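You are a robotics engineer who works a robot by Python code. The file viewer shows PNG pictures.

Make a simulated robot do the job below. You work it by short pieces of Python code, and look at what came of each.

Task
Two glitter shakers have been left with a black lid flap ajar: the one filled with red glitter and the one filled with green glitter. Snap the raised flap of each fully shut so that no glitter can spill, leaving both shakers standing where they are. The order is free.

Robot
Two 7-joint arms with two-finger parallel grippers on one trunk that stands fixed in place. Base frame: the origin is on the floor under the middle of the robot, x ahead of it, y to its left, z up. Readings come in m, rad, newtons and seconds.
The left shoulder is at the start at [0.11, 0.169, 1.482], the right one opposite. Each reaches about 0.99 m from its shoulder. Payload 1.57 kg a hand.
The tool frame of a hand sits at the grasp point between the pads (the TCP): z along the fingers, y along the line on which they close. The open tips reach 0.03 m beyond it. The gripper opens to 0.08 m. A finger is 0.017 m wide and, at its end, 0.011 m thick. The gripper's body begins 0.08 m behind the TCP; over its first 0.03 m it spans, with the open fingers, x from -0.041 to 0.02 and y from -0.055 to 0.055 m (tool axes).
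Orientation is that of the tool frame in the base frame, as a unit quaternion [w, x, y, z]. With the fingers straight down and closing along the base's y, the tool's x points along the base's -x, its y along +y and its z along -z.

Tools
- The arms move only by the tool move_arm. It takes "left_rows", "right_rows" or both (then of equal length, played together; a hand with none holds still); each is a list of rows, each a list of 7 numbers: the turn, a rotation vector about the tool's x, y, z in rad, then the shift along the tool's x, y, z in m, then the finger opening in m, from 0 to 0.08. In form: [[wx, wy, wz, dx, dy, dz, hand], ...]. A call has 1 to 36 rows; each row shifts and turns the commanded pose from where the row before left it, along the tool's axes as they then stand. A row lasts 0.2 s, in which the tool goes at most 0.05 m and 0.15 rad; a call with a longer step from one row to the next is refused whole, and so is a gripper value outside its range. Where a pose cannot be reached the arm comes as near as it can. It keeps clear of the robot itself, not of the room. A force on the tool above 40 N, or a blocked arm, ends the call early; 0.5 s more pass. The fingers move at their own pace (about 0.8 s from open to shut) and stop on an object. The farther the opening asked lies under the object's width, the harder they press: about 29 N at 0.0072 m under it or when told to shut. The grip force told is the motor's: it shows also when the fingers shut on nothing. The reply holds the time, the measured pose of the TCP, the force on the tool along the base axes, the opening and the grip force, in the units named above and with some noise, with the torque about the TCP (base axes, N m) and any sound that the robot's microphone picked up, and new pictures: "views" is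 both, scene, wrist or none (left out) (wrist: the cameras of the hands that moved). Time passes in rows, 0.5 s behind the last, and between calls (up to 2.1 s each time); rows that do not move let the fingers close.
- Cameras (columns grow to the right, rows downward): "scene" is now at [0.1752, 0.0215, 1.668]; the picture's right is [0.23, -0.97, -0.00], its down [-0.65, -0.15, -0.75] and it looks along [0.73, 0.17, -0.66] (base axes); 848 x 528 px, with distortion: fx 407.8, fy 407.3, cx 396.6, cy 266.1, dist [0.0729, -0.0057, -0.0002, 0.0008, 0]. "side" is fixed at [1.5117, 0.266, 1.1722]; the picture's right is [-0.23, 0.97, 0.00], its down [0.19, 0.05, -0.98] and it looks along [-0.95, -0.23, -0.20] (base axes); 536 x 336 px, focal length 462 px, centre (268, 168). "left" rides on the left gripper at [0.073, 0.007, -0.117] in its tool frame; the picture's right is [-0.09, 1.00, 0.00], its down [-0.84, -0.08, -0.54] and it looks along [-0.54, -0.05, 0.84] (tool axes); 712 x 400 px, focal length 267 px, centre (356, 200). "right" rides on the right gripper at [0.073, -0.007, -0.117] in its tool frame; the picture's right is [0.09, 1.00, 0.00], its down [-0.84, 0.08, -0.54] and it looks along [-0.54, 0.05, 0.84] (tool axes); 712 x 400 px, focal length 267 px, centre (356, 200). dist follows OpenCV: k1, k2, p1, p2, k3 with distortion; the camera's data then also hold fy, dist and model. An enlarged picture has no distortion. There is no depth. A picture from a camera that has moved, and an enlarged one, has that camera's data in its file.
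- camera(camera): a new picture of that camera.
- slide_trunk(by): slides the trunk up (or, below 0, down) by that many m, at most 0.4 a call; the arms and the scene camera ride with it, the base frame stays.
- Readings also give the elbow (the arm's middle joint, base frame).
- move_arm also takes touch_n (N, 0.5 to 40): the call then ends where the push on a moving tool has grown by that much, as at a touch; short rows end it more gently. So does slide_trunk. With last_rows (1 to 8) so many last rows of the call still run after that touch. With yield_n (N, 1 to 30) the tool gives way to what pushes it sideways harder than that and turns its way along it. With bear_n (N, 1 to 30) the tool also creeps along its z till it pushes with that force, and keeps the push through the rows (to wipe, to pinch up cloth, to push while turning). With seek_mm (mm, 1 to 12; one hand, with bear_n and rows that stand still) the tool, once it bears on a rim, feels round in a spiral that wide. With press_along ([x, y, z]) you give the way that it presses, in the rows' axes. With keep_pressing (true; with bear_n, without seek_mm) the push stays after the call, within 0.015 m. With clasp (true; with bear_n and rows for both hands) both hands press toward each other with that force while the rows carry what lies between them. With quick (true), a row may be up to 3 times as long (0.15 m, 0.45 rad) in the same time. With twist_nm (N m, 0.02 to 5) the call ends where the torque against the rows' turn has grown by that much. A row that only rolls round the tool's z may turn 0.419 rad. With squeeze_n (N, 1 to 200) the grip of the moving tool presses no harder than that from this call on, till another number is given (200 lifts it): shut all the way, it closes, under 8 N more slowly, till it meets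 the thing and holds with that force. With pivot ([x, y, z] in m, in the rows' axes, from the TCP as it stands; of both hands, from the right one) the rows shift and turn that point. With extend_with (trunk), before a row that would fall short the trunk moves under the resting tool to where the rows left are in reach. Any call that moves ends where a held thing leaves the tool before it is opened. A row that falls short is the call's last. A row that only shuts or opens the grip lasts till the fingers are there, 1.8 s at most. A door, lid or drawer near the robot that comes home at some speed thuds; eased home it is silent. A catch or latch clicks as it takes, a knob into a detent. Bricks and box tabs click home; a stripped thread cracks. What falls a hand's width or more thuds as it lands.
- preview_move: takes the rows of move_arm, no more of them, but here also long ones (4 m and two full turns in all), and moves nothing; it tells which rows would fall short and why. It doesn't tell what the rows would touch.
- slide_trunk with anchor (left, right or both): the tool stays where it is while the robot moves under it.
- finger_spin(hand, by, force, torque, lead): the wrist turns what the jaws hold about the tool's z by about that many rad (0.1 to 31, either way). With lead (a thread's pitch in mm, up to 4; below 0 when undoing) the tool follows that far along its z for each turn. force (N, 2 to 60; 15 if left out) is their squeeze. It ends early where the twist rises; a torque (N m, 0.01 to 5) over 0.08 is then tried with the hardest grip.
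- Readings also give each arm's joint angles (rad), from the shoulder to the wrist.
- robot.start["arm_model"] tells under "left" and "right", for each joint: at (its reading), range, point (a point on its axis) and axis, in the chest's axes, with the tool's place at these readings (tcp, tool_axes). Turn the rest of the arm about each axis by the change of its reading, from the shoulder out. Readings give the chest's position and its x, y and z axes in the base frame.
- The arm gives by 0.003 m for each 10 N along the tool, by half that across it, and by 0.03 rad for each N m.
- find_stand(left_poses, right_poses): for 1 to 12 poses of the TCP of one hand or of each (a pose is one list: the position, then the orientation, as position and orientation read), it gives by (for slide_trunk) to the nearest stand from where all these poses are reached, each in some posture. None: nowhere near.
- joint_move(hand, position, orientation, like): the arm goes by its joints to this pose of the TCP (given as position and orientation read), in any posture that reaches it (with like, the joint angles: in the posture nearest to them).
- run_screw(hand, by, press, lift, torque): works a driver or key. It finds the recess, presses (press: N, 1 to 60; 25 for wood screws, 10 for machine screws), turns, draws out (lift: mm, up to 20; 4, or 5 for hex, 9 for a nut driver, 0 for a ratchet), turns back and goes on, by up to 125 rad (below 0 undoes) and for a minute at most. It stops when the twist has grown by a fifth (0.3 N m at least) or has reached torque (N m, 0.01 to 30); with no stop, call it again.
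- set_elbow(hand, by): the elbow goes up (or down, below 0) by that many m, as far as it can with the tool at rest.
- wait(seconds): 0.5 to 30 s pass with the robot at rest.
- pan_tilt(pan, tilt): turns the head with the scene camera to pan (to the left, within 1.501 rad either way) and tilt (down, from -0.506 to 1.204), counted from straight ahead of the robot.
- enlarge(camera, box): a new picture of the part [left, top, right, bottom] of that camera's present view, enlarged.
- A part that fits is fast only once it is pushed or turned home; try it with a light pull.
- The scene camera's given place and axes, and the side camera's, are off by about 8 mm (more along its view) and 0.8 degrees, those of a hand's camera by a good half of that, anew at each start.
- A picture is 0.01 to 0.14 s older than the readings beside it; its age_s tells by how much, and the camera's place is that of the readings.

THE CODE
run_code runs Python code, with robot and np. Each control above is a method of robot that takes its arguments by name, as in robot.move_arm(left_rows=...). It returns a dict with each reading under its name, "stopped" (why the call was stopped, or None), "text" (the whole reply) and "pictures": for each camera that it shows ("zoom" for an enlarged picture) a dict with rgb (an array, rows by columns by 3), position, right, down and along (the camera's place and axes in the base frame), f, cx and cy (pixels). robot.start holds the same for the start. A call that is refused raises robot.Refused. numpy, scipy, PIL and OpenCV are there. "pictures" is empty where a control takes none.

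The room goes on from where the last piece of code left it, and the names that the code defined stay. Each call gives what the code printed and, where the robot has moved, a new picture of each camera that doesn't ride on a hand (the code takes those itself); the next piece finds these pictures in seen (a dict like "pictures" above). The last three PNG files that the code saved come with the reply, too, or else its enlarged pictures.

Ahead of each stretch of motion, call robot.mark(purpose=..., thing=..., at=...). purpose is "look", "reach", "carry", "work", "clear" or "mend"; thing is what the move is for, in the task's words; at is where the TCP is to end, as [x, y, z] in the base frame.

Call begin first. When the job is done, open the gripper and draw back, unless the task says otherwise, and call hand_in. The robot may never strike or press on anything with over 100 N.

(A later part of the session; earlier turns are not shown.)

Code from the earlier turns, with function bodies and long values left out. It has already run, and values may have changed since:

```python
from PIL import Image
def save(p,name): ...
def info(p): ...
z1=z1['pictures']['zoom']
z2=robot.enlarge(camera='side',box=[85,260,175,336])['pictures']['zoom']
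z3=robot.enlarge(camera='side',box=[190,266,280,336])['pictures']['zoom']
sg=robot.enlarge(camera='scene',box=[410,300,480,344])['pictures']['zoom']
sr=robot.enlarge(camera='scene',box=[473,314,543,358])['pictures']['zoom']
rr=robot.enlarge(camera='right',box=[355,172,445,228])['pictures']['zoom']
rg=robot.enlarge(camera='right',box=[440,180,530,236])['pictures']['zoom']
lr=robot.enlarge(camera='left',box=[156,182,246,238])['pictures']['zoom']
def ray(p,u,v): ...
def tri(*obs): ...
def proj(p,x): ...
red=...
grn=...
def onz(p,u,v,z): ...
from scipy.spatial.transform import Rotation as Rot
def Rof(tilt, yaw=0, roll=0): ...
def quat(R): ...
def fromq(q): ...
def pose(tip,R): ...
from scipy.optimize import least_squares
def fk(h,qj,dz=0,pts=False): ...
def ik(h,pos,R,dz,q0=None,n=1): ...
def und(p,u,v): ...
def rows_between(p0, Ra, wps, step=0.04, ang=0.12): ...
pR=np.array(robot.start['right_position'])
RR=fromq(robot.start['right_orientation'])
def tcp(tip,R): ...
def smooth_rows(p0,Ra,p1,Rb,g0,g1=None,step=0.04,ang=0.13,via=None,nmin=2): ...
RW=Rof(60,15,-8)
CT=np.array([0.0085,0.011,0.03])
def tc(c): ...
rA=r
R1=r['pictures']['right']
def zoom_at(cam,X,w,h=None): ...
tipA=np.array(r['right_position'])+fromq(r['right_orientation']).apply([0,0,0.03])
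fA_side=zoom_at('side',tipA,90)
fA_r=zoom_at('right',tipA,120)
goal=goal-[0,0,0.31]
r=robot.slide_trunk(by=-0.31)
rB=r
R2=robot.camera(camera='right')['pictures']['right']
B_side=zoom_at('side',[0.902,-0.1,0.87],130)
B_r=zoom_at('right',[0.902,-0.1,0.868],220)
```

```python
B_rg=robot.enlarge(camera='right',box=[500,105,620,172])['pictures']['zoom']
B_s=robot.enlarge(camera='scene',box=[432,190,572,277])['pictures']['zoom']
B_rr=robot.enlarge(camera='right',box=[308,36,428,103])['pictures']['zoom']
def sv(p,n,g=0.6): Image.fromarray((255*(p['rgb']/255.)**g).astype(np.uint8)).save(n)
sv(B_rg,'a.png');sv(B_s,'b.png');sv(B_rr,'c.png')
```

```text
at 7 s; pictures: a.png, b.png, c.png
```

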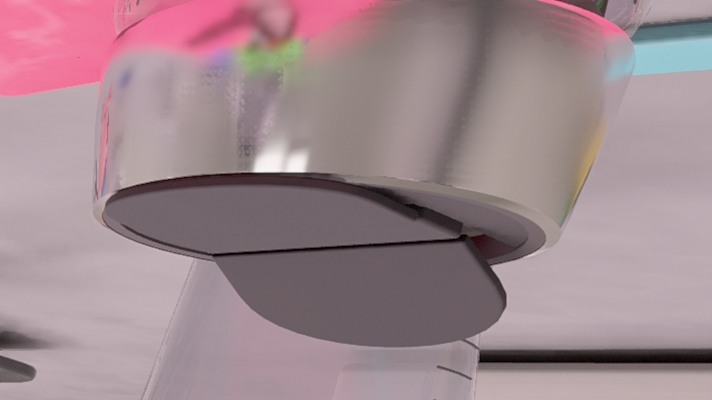

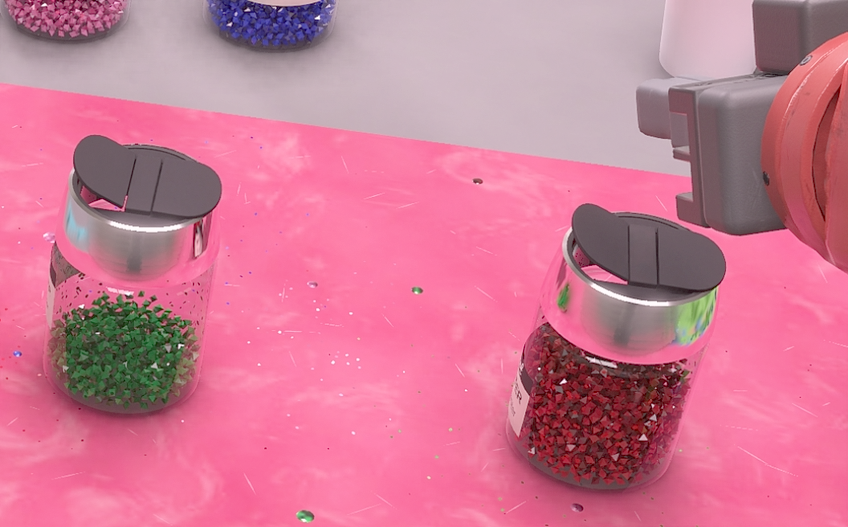

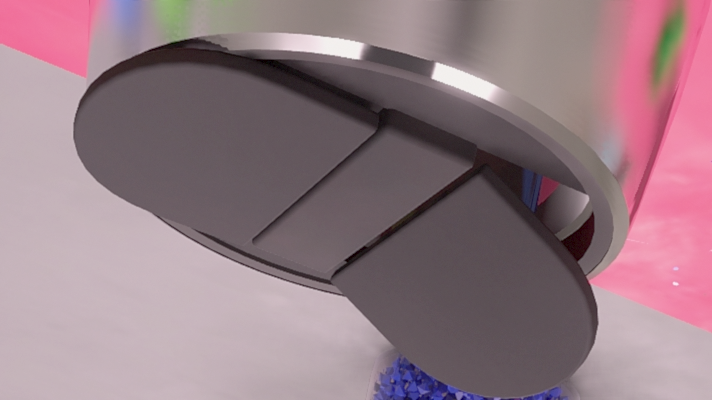

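```python
red['nr']+=[(B_rr,381,127),(B_s,659,285)];red['nl']+=[(B_rr,478,166),(B_s,629,281)];red['fr']+=[(B_rr,254,242),(B_s,657,227)];red['fl']+=[(B_rr,333,274),(B_s,629,223)]
grn['nl']+=[(B_rg,464,237),(B_s,125,208)];grn['fl']+=[(B_rg,213,255),(B_s,137,156)];grn['nr']+=[(B_rg,417,217),(B_s,152,212)];grn['fr']+=[(B_s,163,159)]
cam={}
for i,l in enumerate(([sr,sg,z1,B_s],[z2,z3,fA_side,B_side],[rr,rg,B_rr,B_rg,fA_r,B_r],[lr])):
    for p in l: cam[id(p)]=i
pts=list(red.values())+list(grn.values())+[[(z1,597,458),(rr,344,22),(lr,390,30),(B_s,577,507)],[(z1,467,219),(rr,465,338),(B_s,417,290)],[(z1,358,468),(z3,115,263),(B_s,305,516)]]
fobs=[(rA,fA_r,332,130),(rA,fA_side,247,178),(rB,B_side,255,106),(rB,B_r,319,350)]
def projc(p,X,c):
    M=np.array([p['right'],p['down'],p['along']]);d=M@(X-np.array(p['position']))
    d=Rot.from_rotvec(c[3:]).apply(d-c[:3]);return np.array([p['cx']+p['f']*d[0]/d[2],p['cy']+p['f']*d[1]/d[2]]),d[2]
sig=np.array([[.006,.006,.01,.01,.01,.01]]*2+[[.0035,.0035,.005,.006,.006,.006]]*2)
def res(x):
    C=x[:24].reshape(4,6);F=x[24:27];P=x[27:].reshape(-1,3);o=[(C/sig).ravel(),(F-[0.008,0,0.029])/[.001,.0003,.001]]
    for X,ob in zip(P,pts):
        for p,u,v in ob:
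            uv,z=projc(p,X,C[cam[id(p)]]);o.append((uv-[u,v])*z/p['f']/0.001)
    for rd,p,u,v in fobs:
        X=np.array(rd['right_position'])+fromq(rd['right_orientation']).apply(F)
        uv,z=projc(p,X,C[cam[id(p)]]);o.append((uv-[u,v])*z/p['f']/0.0007)
    return np.concatenate(o)
x0=np.r_[np.zeros(24),[0.008,0,0.029],np.concatenate([tri(*o)[0] for o in pts])]
s=least_squares(res,x0,x_scale=0.001);CC=s.x[:24].reshape(4,6);F=s.x[24:27];P=s.x[27:].reshape(-1,3)
print(CC,F,P,np.abs(s.fun).max(),np.sqrt((s.fun**2).mean()),sep='\n')
cov=np.linalg.inv(s.jac.T@s.jac);print(np.sqrt(np.diag(cov))[27:].reshape(-1,3)[[0,4]])
cR=P[:4].mean(0);cG=P[4:8].mean(0);print(cR,cG)
print('tip now',np.array(rB['right_position'])+fromq(rB['right_orientation']).apply(F))
# sizes
d=np.linalg.norm(cG-z3['position']);print('lid dia',(343-170)*d/z3['f'],'body',(356-165)*d/z3['f'])
```

```text
[[-0.005  -0.0023  0.0068  0.0085 -0.0019  0.0053]
 [ 0.001   0.001   0.0082  0.0007 -0.0041  0.0034]
 [ 0.0031  0.0008 -0.0016  0.0051 -0.0026  0.0039]
 [-0.0008 -0.0013 -0.0018 -0.003   0.0015 -0.0007]]
[ 0.0079 -0.      0.0289]
[[ 0.8841 -0.0951  0.8457]
 [ 0.883  -0.1048  0.847 ]
 [ 0.9155 -0.0954  0.8474]
 [ 0.9158 -0.1049  0.8472]
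 [ 0.883   0.0744  0.8475]
 [ 0.8832  0.0651  0.8474]
 [ 0.9163  0.0747  0.8474]
 [ 0.9163  0.0654  0.8471]
 [ 0.8637 -0.0967  0.7609]
 [ 0.9764 -0.0356  0.7608]
 [ 0.8363 -0.0035  0.7611]]
1.0521349021526136
0.33806695103752527
[[0.0016 0.0009 0.0014]
 [0.0014 0.001  0.0011]]
[ 0.8996 -0.1     0.8468] [0.8997 0.0699 0.8473]
tip now [ 0.9022 -0.0973  0.8967]
lid dia 0.05622488417882908 body 0.06207487212807141
at 7 s; pictures: none, as the robot has not moved
```

```python
CT=np.array([0.008,0.008,0.029])
def st(r): return np.array(r['right_position']),fromq(r['right_orientation'])
def ct(r): p,R=st(r);return p+R.apply(CT)
def brief(r):
    print('contact pt',ct(r),'stopped',r['stopped'])
    print('\n'.join(l for l in r['text'].split('\n') if not l.startswith(('left','chest a','head','trunk','right joints'))))
def down_rows(steps): return [[0,0,0,*RW.inv().apply([0,0,-s]).tolist(),0.0] for s in steps]
tR=np.array([0.8996,-0.082,0.847])
p,R=st(rB);goal=tc(tR+[0,0,0.014])
robot.mark(purpose='reach',thing='raised lid flap of the red glitter shaker',at=goal.tolist())
r=robot.move_arm(right_rows=smooth_rows(p,RW,goal,RW,0.0,step=0.012,via=[goal+[0,0,0.015]]));brief(r)
c=ct(r)
if np.linalg.norm((c-tR)[:2])<0.003:
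    D=c[2]-(tR[2]-0.003);w=np.array([2.5,2.5,2,2,1.5,1.5,1,1,1,1,.7,.5]);steps=w/w.sum()*D
    robot.mark(purpose='work',thing='raised lid flap of the red glitter shaker',at=tc(tR).tolist())
    r=robot.move_arm(right_rows=down_rows(steps),touch_n=15);brief(r)
a=zoom_at('side',[0.9,-0.1,0.85],100);b=zoom_at('right',[0.9,-0.1,0.847],140)
sv(a,'a.png');sv(b,'b.png')
```

```text
contact pt [ 0.8974 -0.084   0.86  ] stopped None
clock: 9.6
right_position: [0.8793, -0.096, 0.8823]
right_orientation: [0.5, -0.173, 0.848, 0.032]
right_ft_force: [0.4, 0.3, 0.6]
right_moment: [0.04, 0.0, -0.03]
right_gripper_width: 0.0003
right_gripper_force: 22.3
right_joint angles: [0.709, 0.452, -0.503, 0.091, -0.154, -0.255, -0.175]
right_elbow: [0.4815, -0.2017, 0.9843]
chest position: [0.0033, 0.0006, 1.0866]
contact pt [ 0.8979 -0.083   0.8478] stopped None
clock: 12.2
right_position: [0.8797, -0.0951, 0.87]
right_orientation: [0.502, -0.173, 0.847, 0.033]
right_ft_force: [0.2, -0.1, 3.0]
right_moment: [0.01, -0.07, -0.03]
right_gripper_width: 0.0003
right_gripper_force: 22.6
right_joint angles: [0.71, 0.443, -0.503, 0.086, -0.169, -0.241, -0.18]
right_elbow: [0.4811, -0.197, 0.9732]
chest position: [0.003, 0.0007, 1.0867]
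heard: click
at 12 s; pictures: scene, side, a.png, b.png
```

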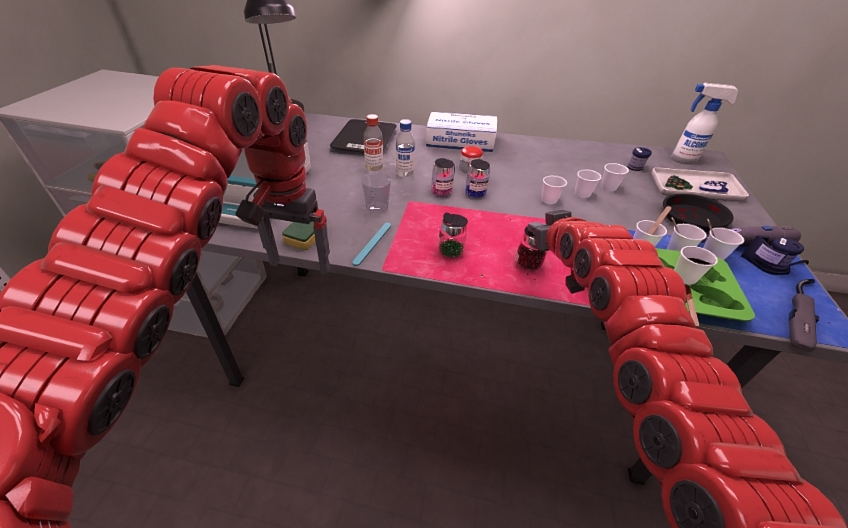

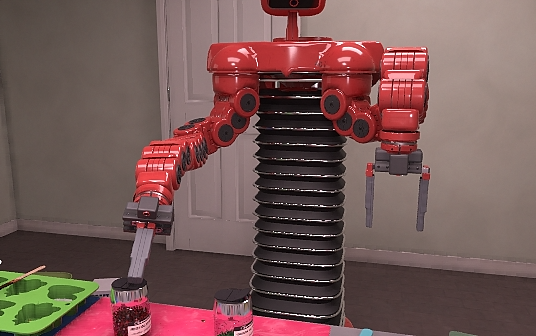

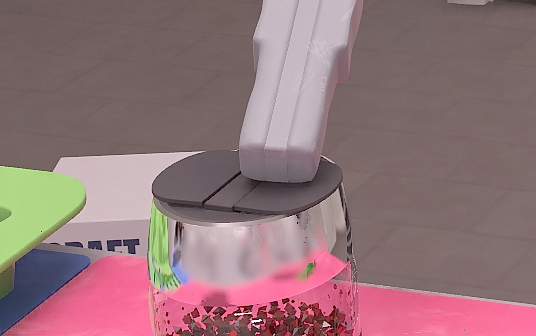

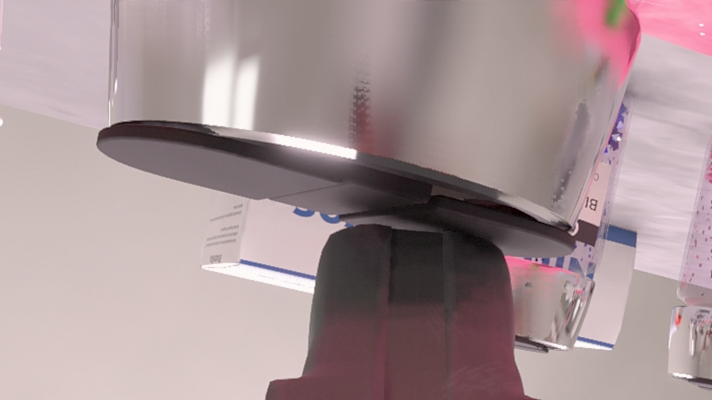

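```python
a=zoom_at('side',[0.9,-0.098,0.847],60);b=zoom_at('right',[0.895,-0.086,0.847],75)
sv(a,'a.png');Image.fromarray((255*(b['rgb'][::-1,::-1]/255.)**0.5).astype(np.uint8)).save('b.png')
c=robot.enlarge(camera='scene',box=[422,150,500,200])['pictures']['zoom'];sv(c,'c.png')
```

```text
at 12 s; pictures: a.png, b.png, c.png
```

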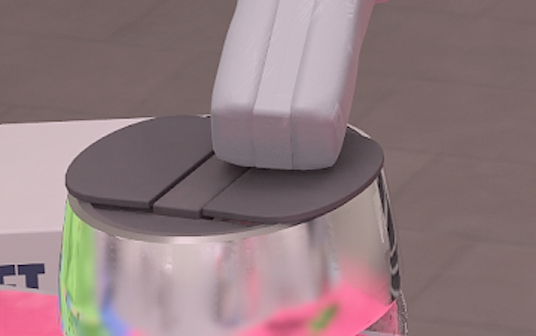

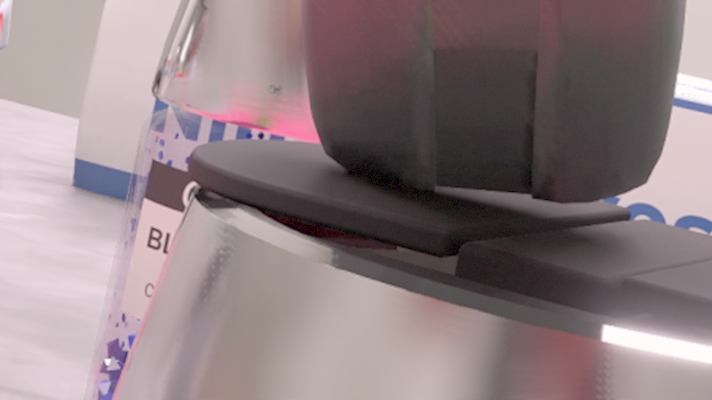

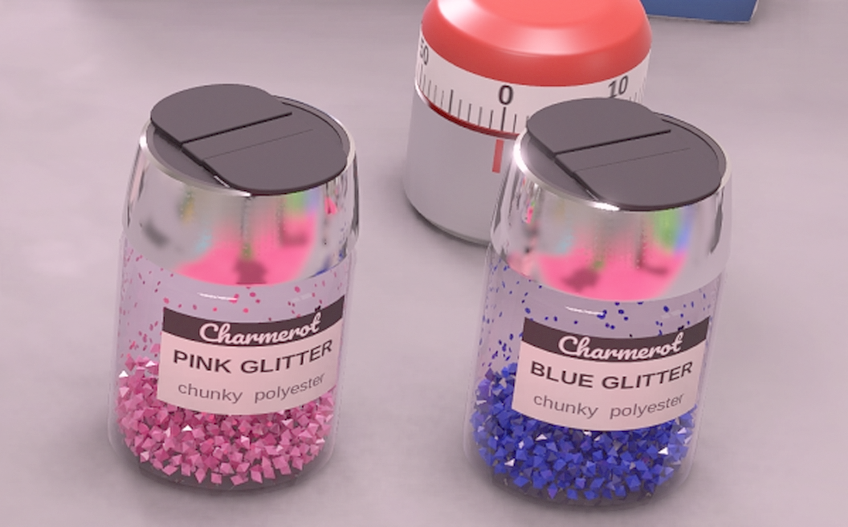

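```python
tG=np.array([0.8997,0.088,0.847])
p,R=st(r);goal=tc(tG+[0,0,0.018])
rows=smooth_rows(p,RW,goal,RW,0.0,step=0.024,via=[p+[0,0,0.055],goal+[0,0,0.03]])
print(len(rows),robot.preview_move(right_rows=rows)['text'])
robot.mark(purpose='reach',thing='raised lid flap of the green glitter shaker',at=goal.tolist())
r=robot.move_arm(right_rows=rows);brief(r)
a=zoom_at('side',[0.9,-0.098,0.847],70);b=zoom_at('side',[0.9,0.07,0.855],90);c=zoom_at('right',[0.9,0.072,0.852],140)
sv(a,'a.png');sv(b,'b.png');Image.fromarray((255*(c['rgb'][::-1,::-1]/255.)**0.55).astype(np.uint8)).save('c.png')
```

```text
15 every row is in reach
contact pt [0.8997 0.0899 0.8639] stopped None
clock: 15.6
right_position: [0.8816, 0.0778, 0.8862]
right_orientation: [0.5, -0.174, 0.848, 0.033]
right_ft_force: [0.0, 0.5, 0.9]
right_moment: [0.01, -0.06, 0.03]
right_gripper_width: 0.0003
right_gripper_force: 23.0
right_joint angles: [0.173, 0.499, -0.344, 0.049, -0.375, -0.232, 0.239]
right_elbow: [0.4989, -0.0716, 1.0006]
chest position: [0.0034, 0.0011, 1.0866]
at 16 s; pictures: scene, side, a.png, b.png, c.png
```

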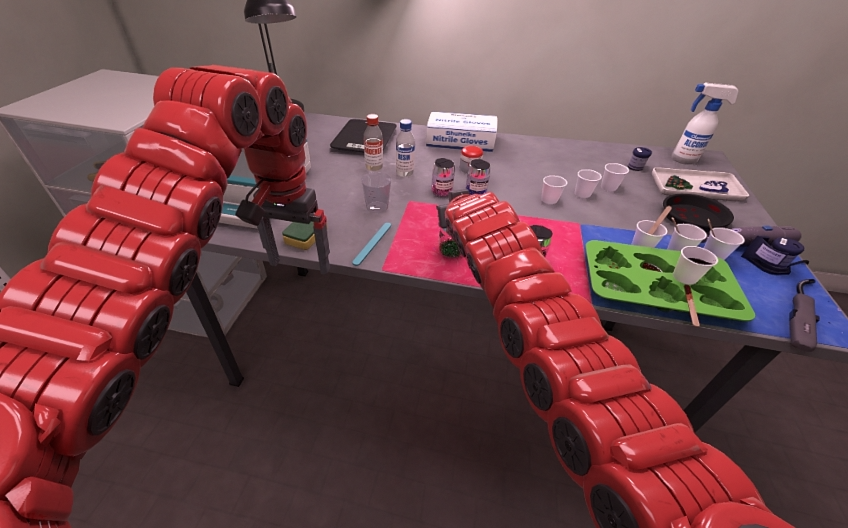

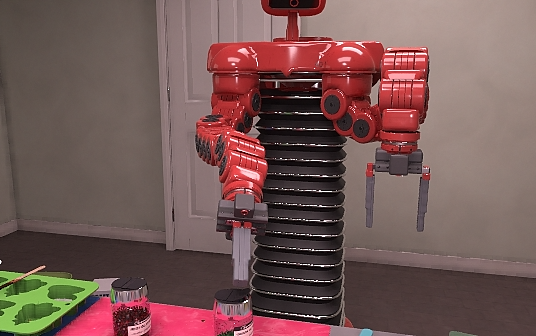

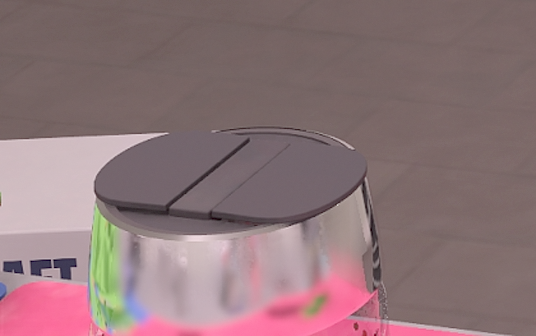

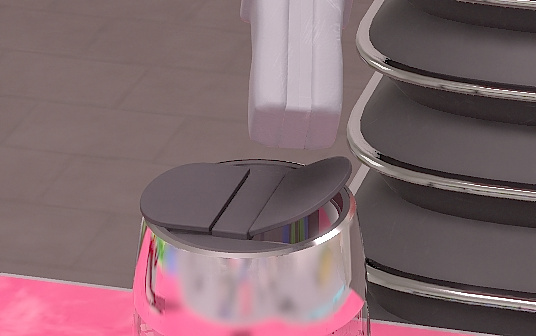

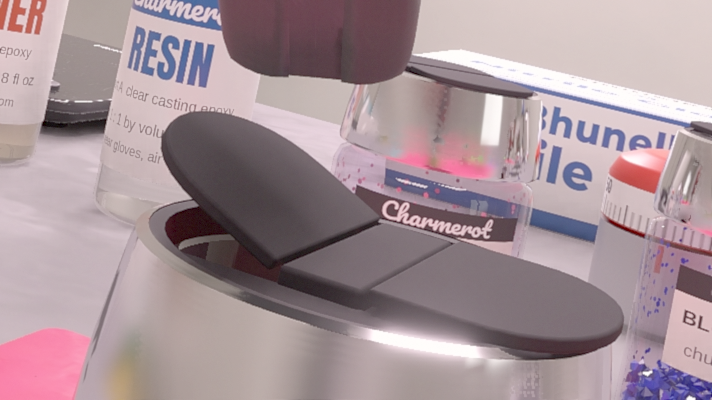

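```python
c=ct(r);D=c[2]-0.8435;w=np.array([3,3.5,3,2.5,2,1.5,1.2,1,1,1,.7,.5]);steps=w/w.sum()*D
rows=down_rows(steps)
for i in range(2): rows[i][3:6]=(np.array(rows[i][3:6])+RW.inv().apply([0,-0.001,0])).tolist()
robot.mark(purpose='work',thing='raised lid flap of the green glitter shaker',at=tc(tG).tolist())
r=robot.move_arm(right_rows=rows,touch_n=15);brief(r)
b=zoom_at('side',[0.9,0.072,0.847],70);c=zoom_at('right',[0.9,0.072,0.847],130)
sv(b,'b.png');Image.fromarray((255*(c['rgb'][::-1,::-1]/255.)**0.55).astype(np.uint8)).save('c.png')
```

```text
contact pt [0.8997 0.0869 0.8459] stopped None
clock: 18.2
right_position: [0.8814, 0.0748, 0.868]
right_orientation: [0.504, -0.173, 0.846, 0.033]
right_ft_force: [-1.4, 0.0, 7.0]
right_moment: [0.04, -0.12, -0.01]
right_gripper_width: 0.0003
right_gripper_force: 22.5
right_joint angles: [0.171, 0.482, -0.34, 0.054, -0.403, -0.222, 0.234]
right_elbow: [0.4986, -0.0722, 0.985]
chest position: [0.0022, 0.0009, 1.0872]
heard: click
at 18 s; pictures: scene, side, b.png, c.png
```

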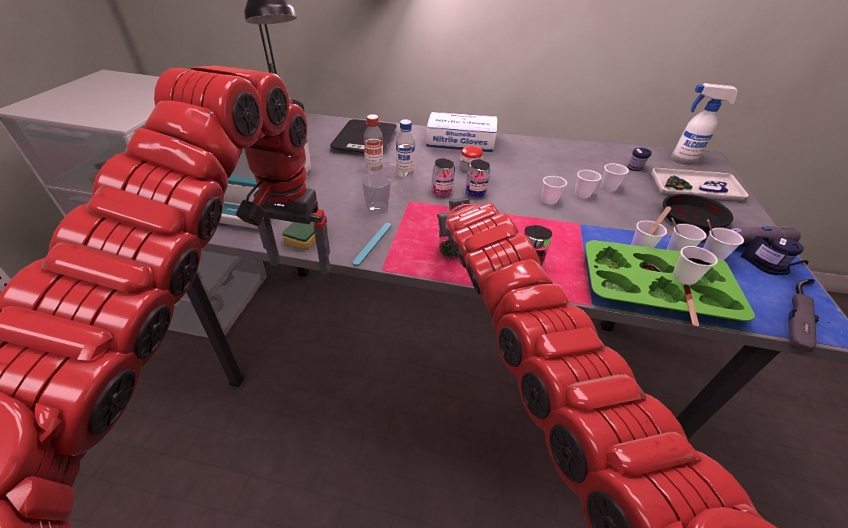

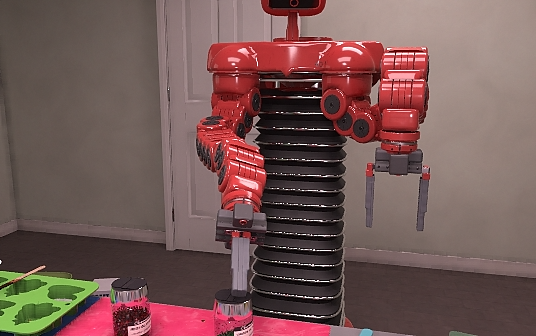

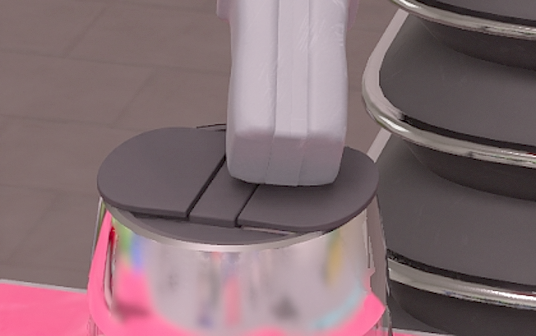

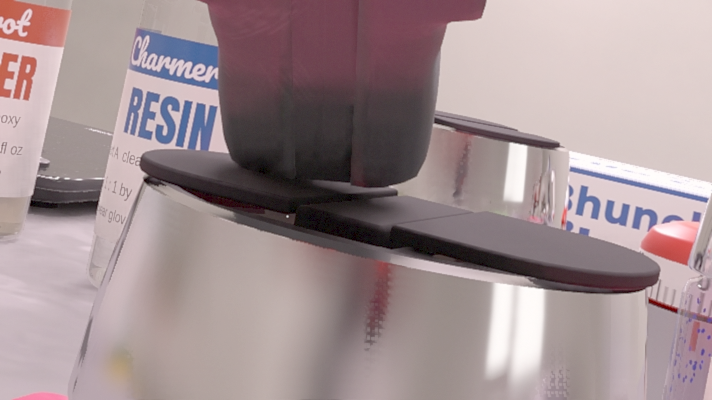

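```python
p,R=st(r);goal=np.array([0.79,0.02,0.95])
rows=smooth_rows(p,RW,goal,RW,0.0,step=0.025,via=[p+[0,0,0.06]])
n=len(rows)
for i in range(n): rows[i][6]=float(np.clip((i-2)/(n-5),0,1)*0.08)
pv=robot.preview_move(right_rows=rows)['text'];print(n,pv)
if 'every row' in pv:
    robot.mark(purpose='clear',thing='green glitter shaker',at=goal.tolist())
    r=robot.move_arm(right_rows=rows);brief(r)
    a=robot.enlarge(camera='side',box=[85,260,175,336])['pictures']['zoom'];b=robot.enlarge(camera='side',box=[190,266,280,336])['pictures']['zoom']
    Image.fromarray(np.vstack([np.hstack([z2['rgb'],z3['rgb']]),np.hstack([a['rgb'],b['rgb']])])).save('a.png')
    for X,nm in ((cR,'b.png'),(cG,'c.png')):
        c=zoom_at('right',X,150);Image.fromarray((255*(c['rgb'][::-1,::-1]/255.)**0.6).astype(np.uint8)).save(nm)
```

```text
9 every row is in reach
contact pt [0.8101 0.0313 0.925 ] stopped None
clock: 20.6
right_position: [0.7919, 0.0193, 0.9472]
right_orientation: [0.502, -0.174, 0.847, 0.032]
right_ft_force: [0.8, 1.0, 1.0]
right_moment: [-0.02, 0.01, 0.01]
right_gripper_width: 0.0798
right_gripper_force: 0.0
right_joint angles: [0.279, 0.316, -0.557, 0.333, -0.661, -0.449, -0.302]
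right_elbow: [0.4204, -0.0535, 0.9596]
chest position: [0.0032, 0.0011, 1.0859]
at 21 s; pictures: scene, side, a.png, b.png, c.png
```

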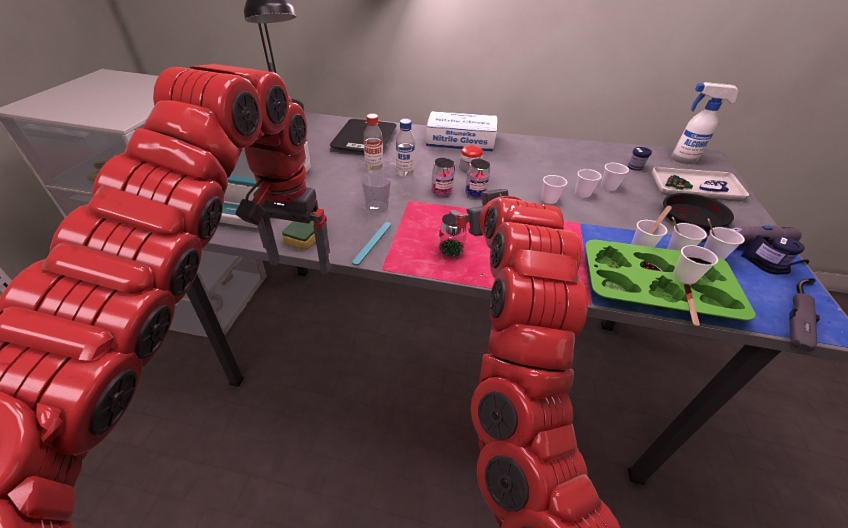

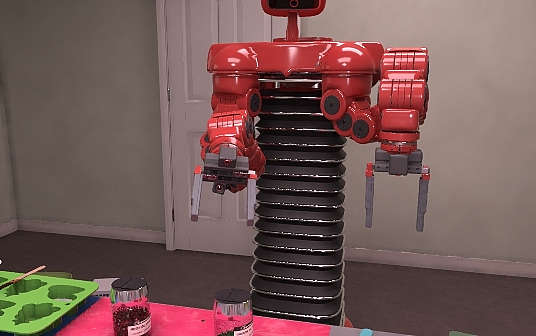

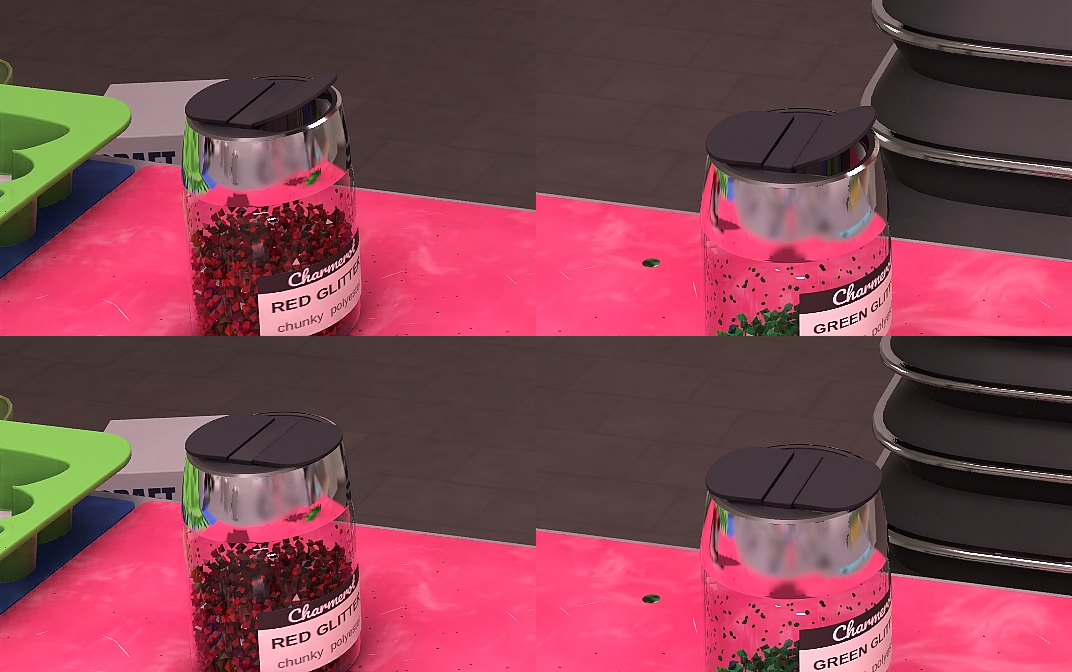

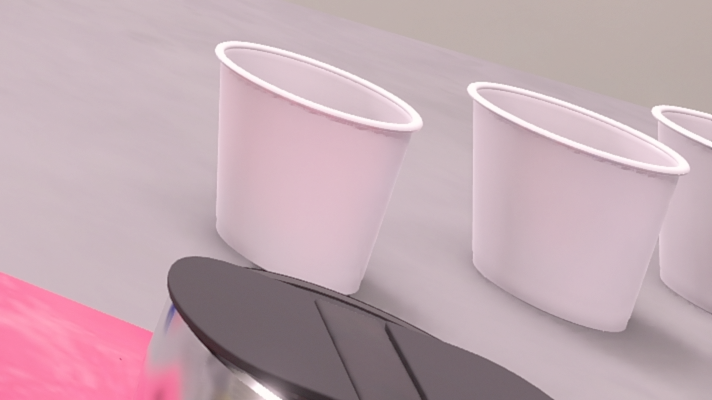

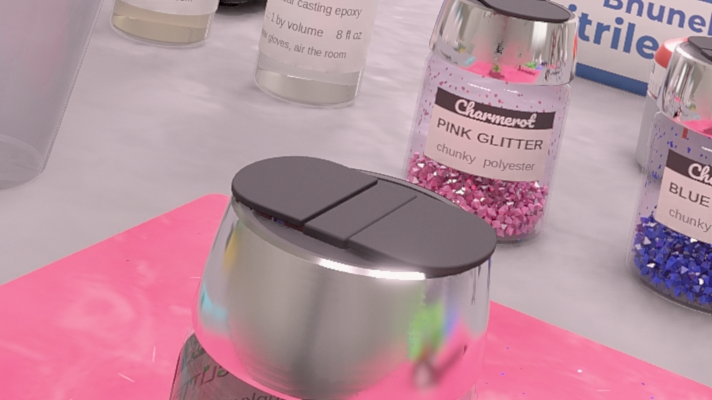

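Request:
hand_in()

```text
Handed in.
```

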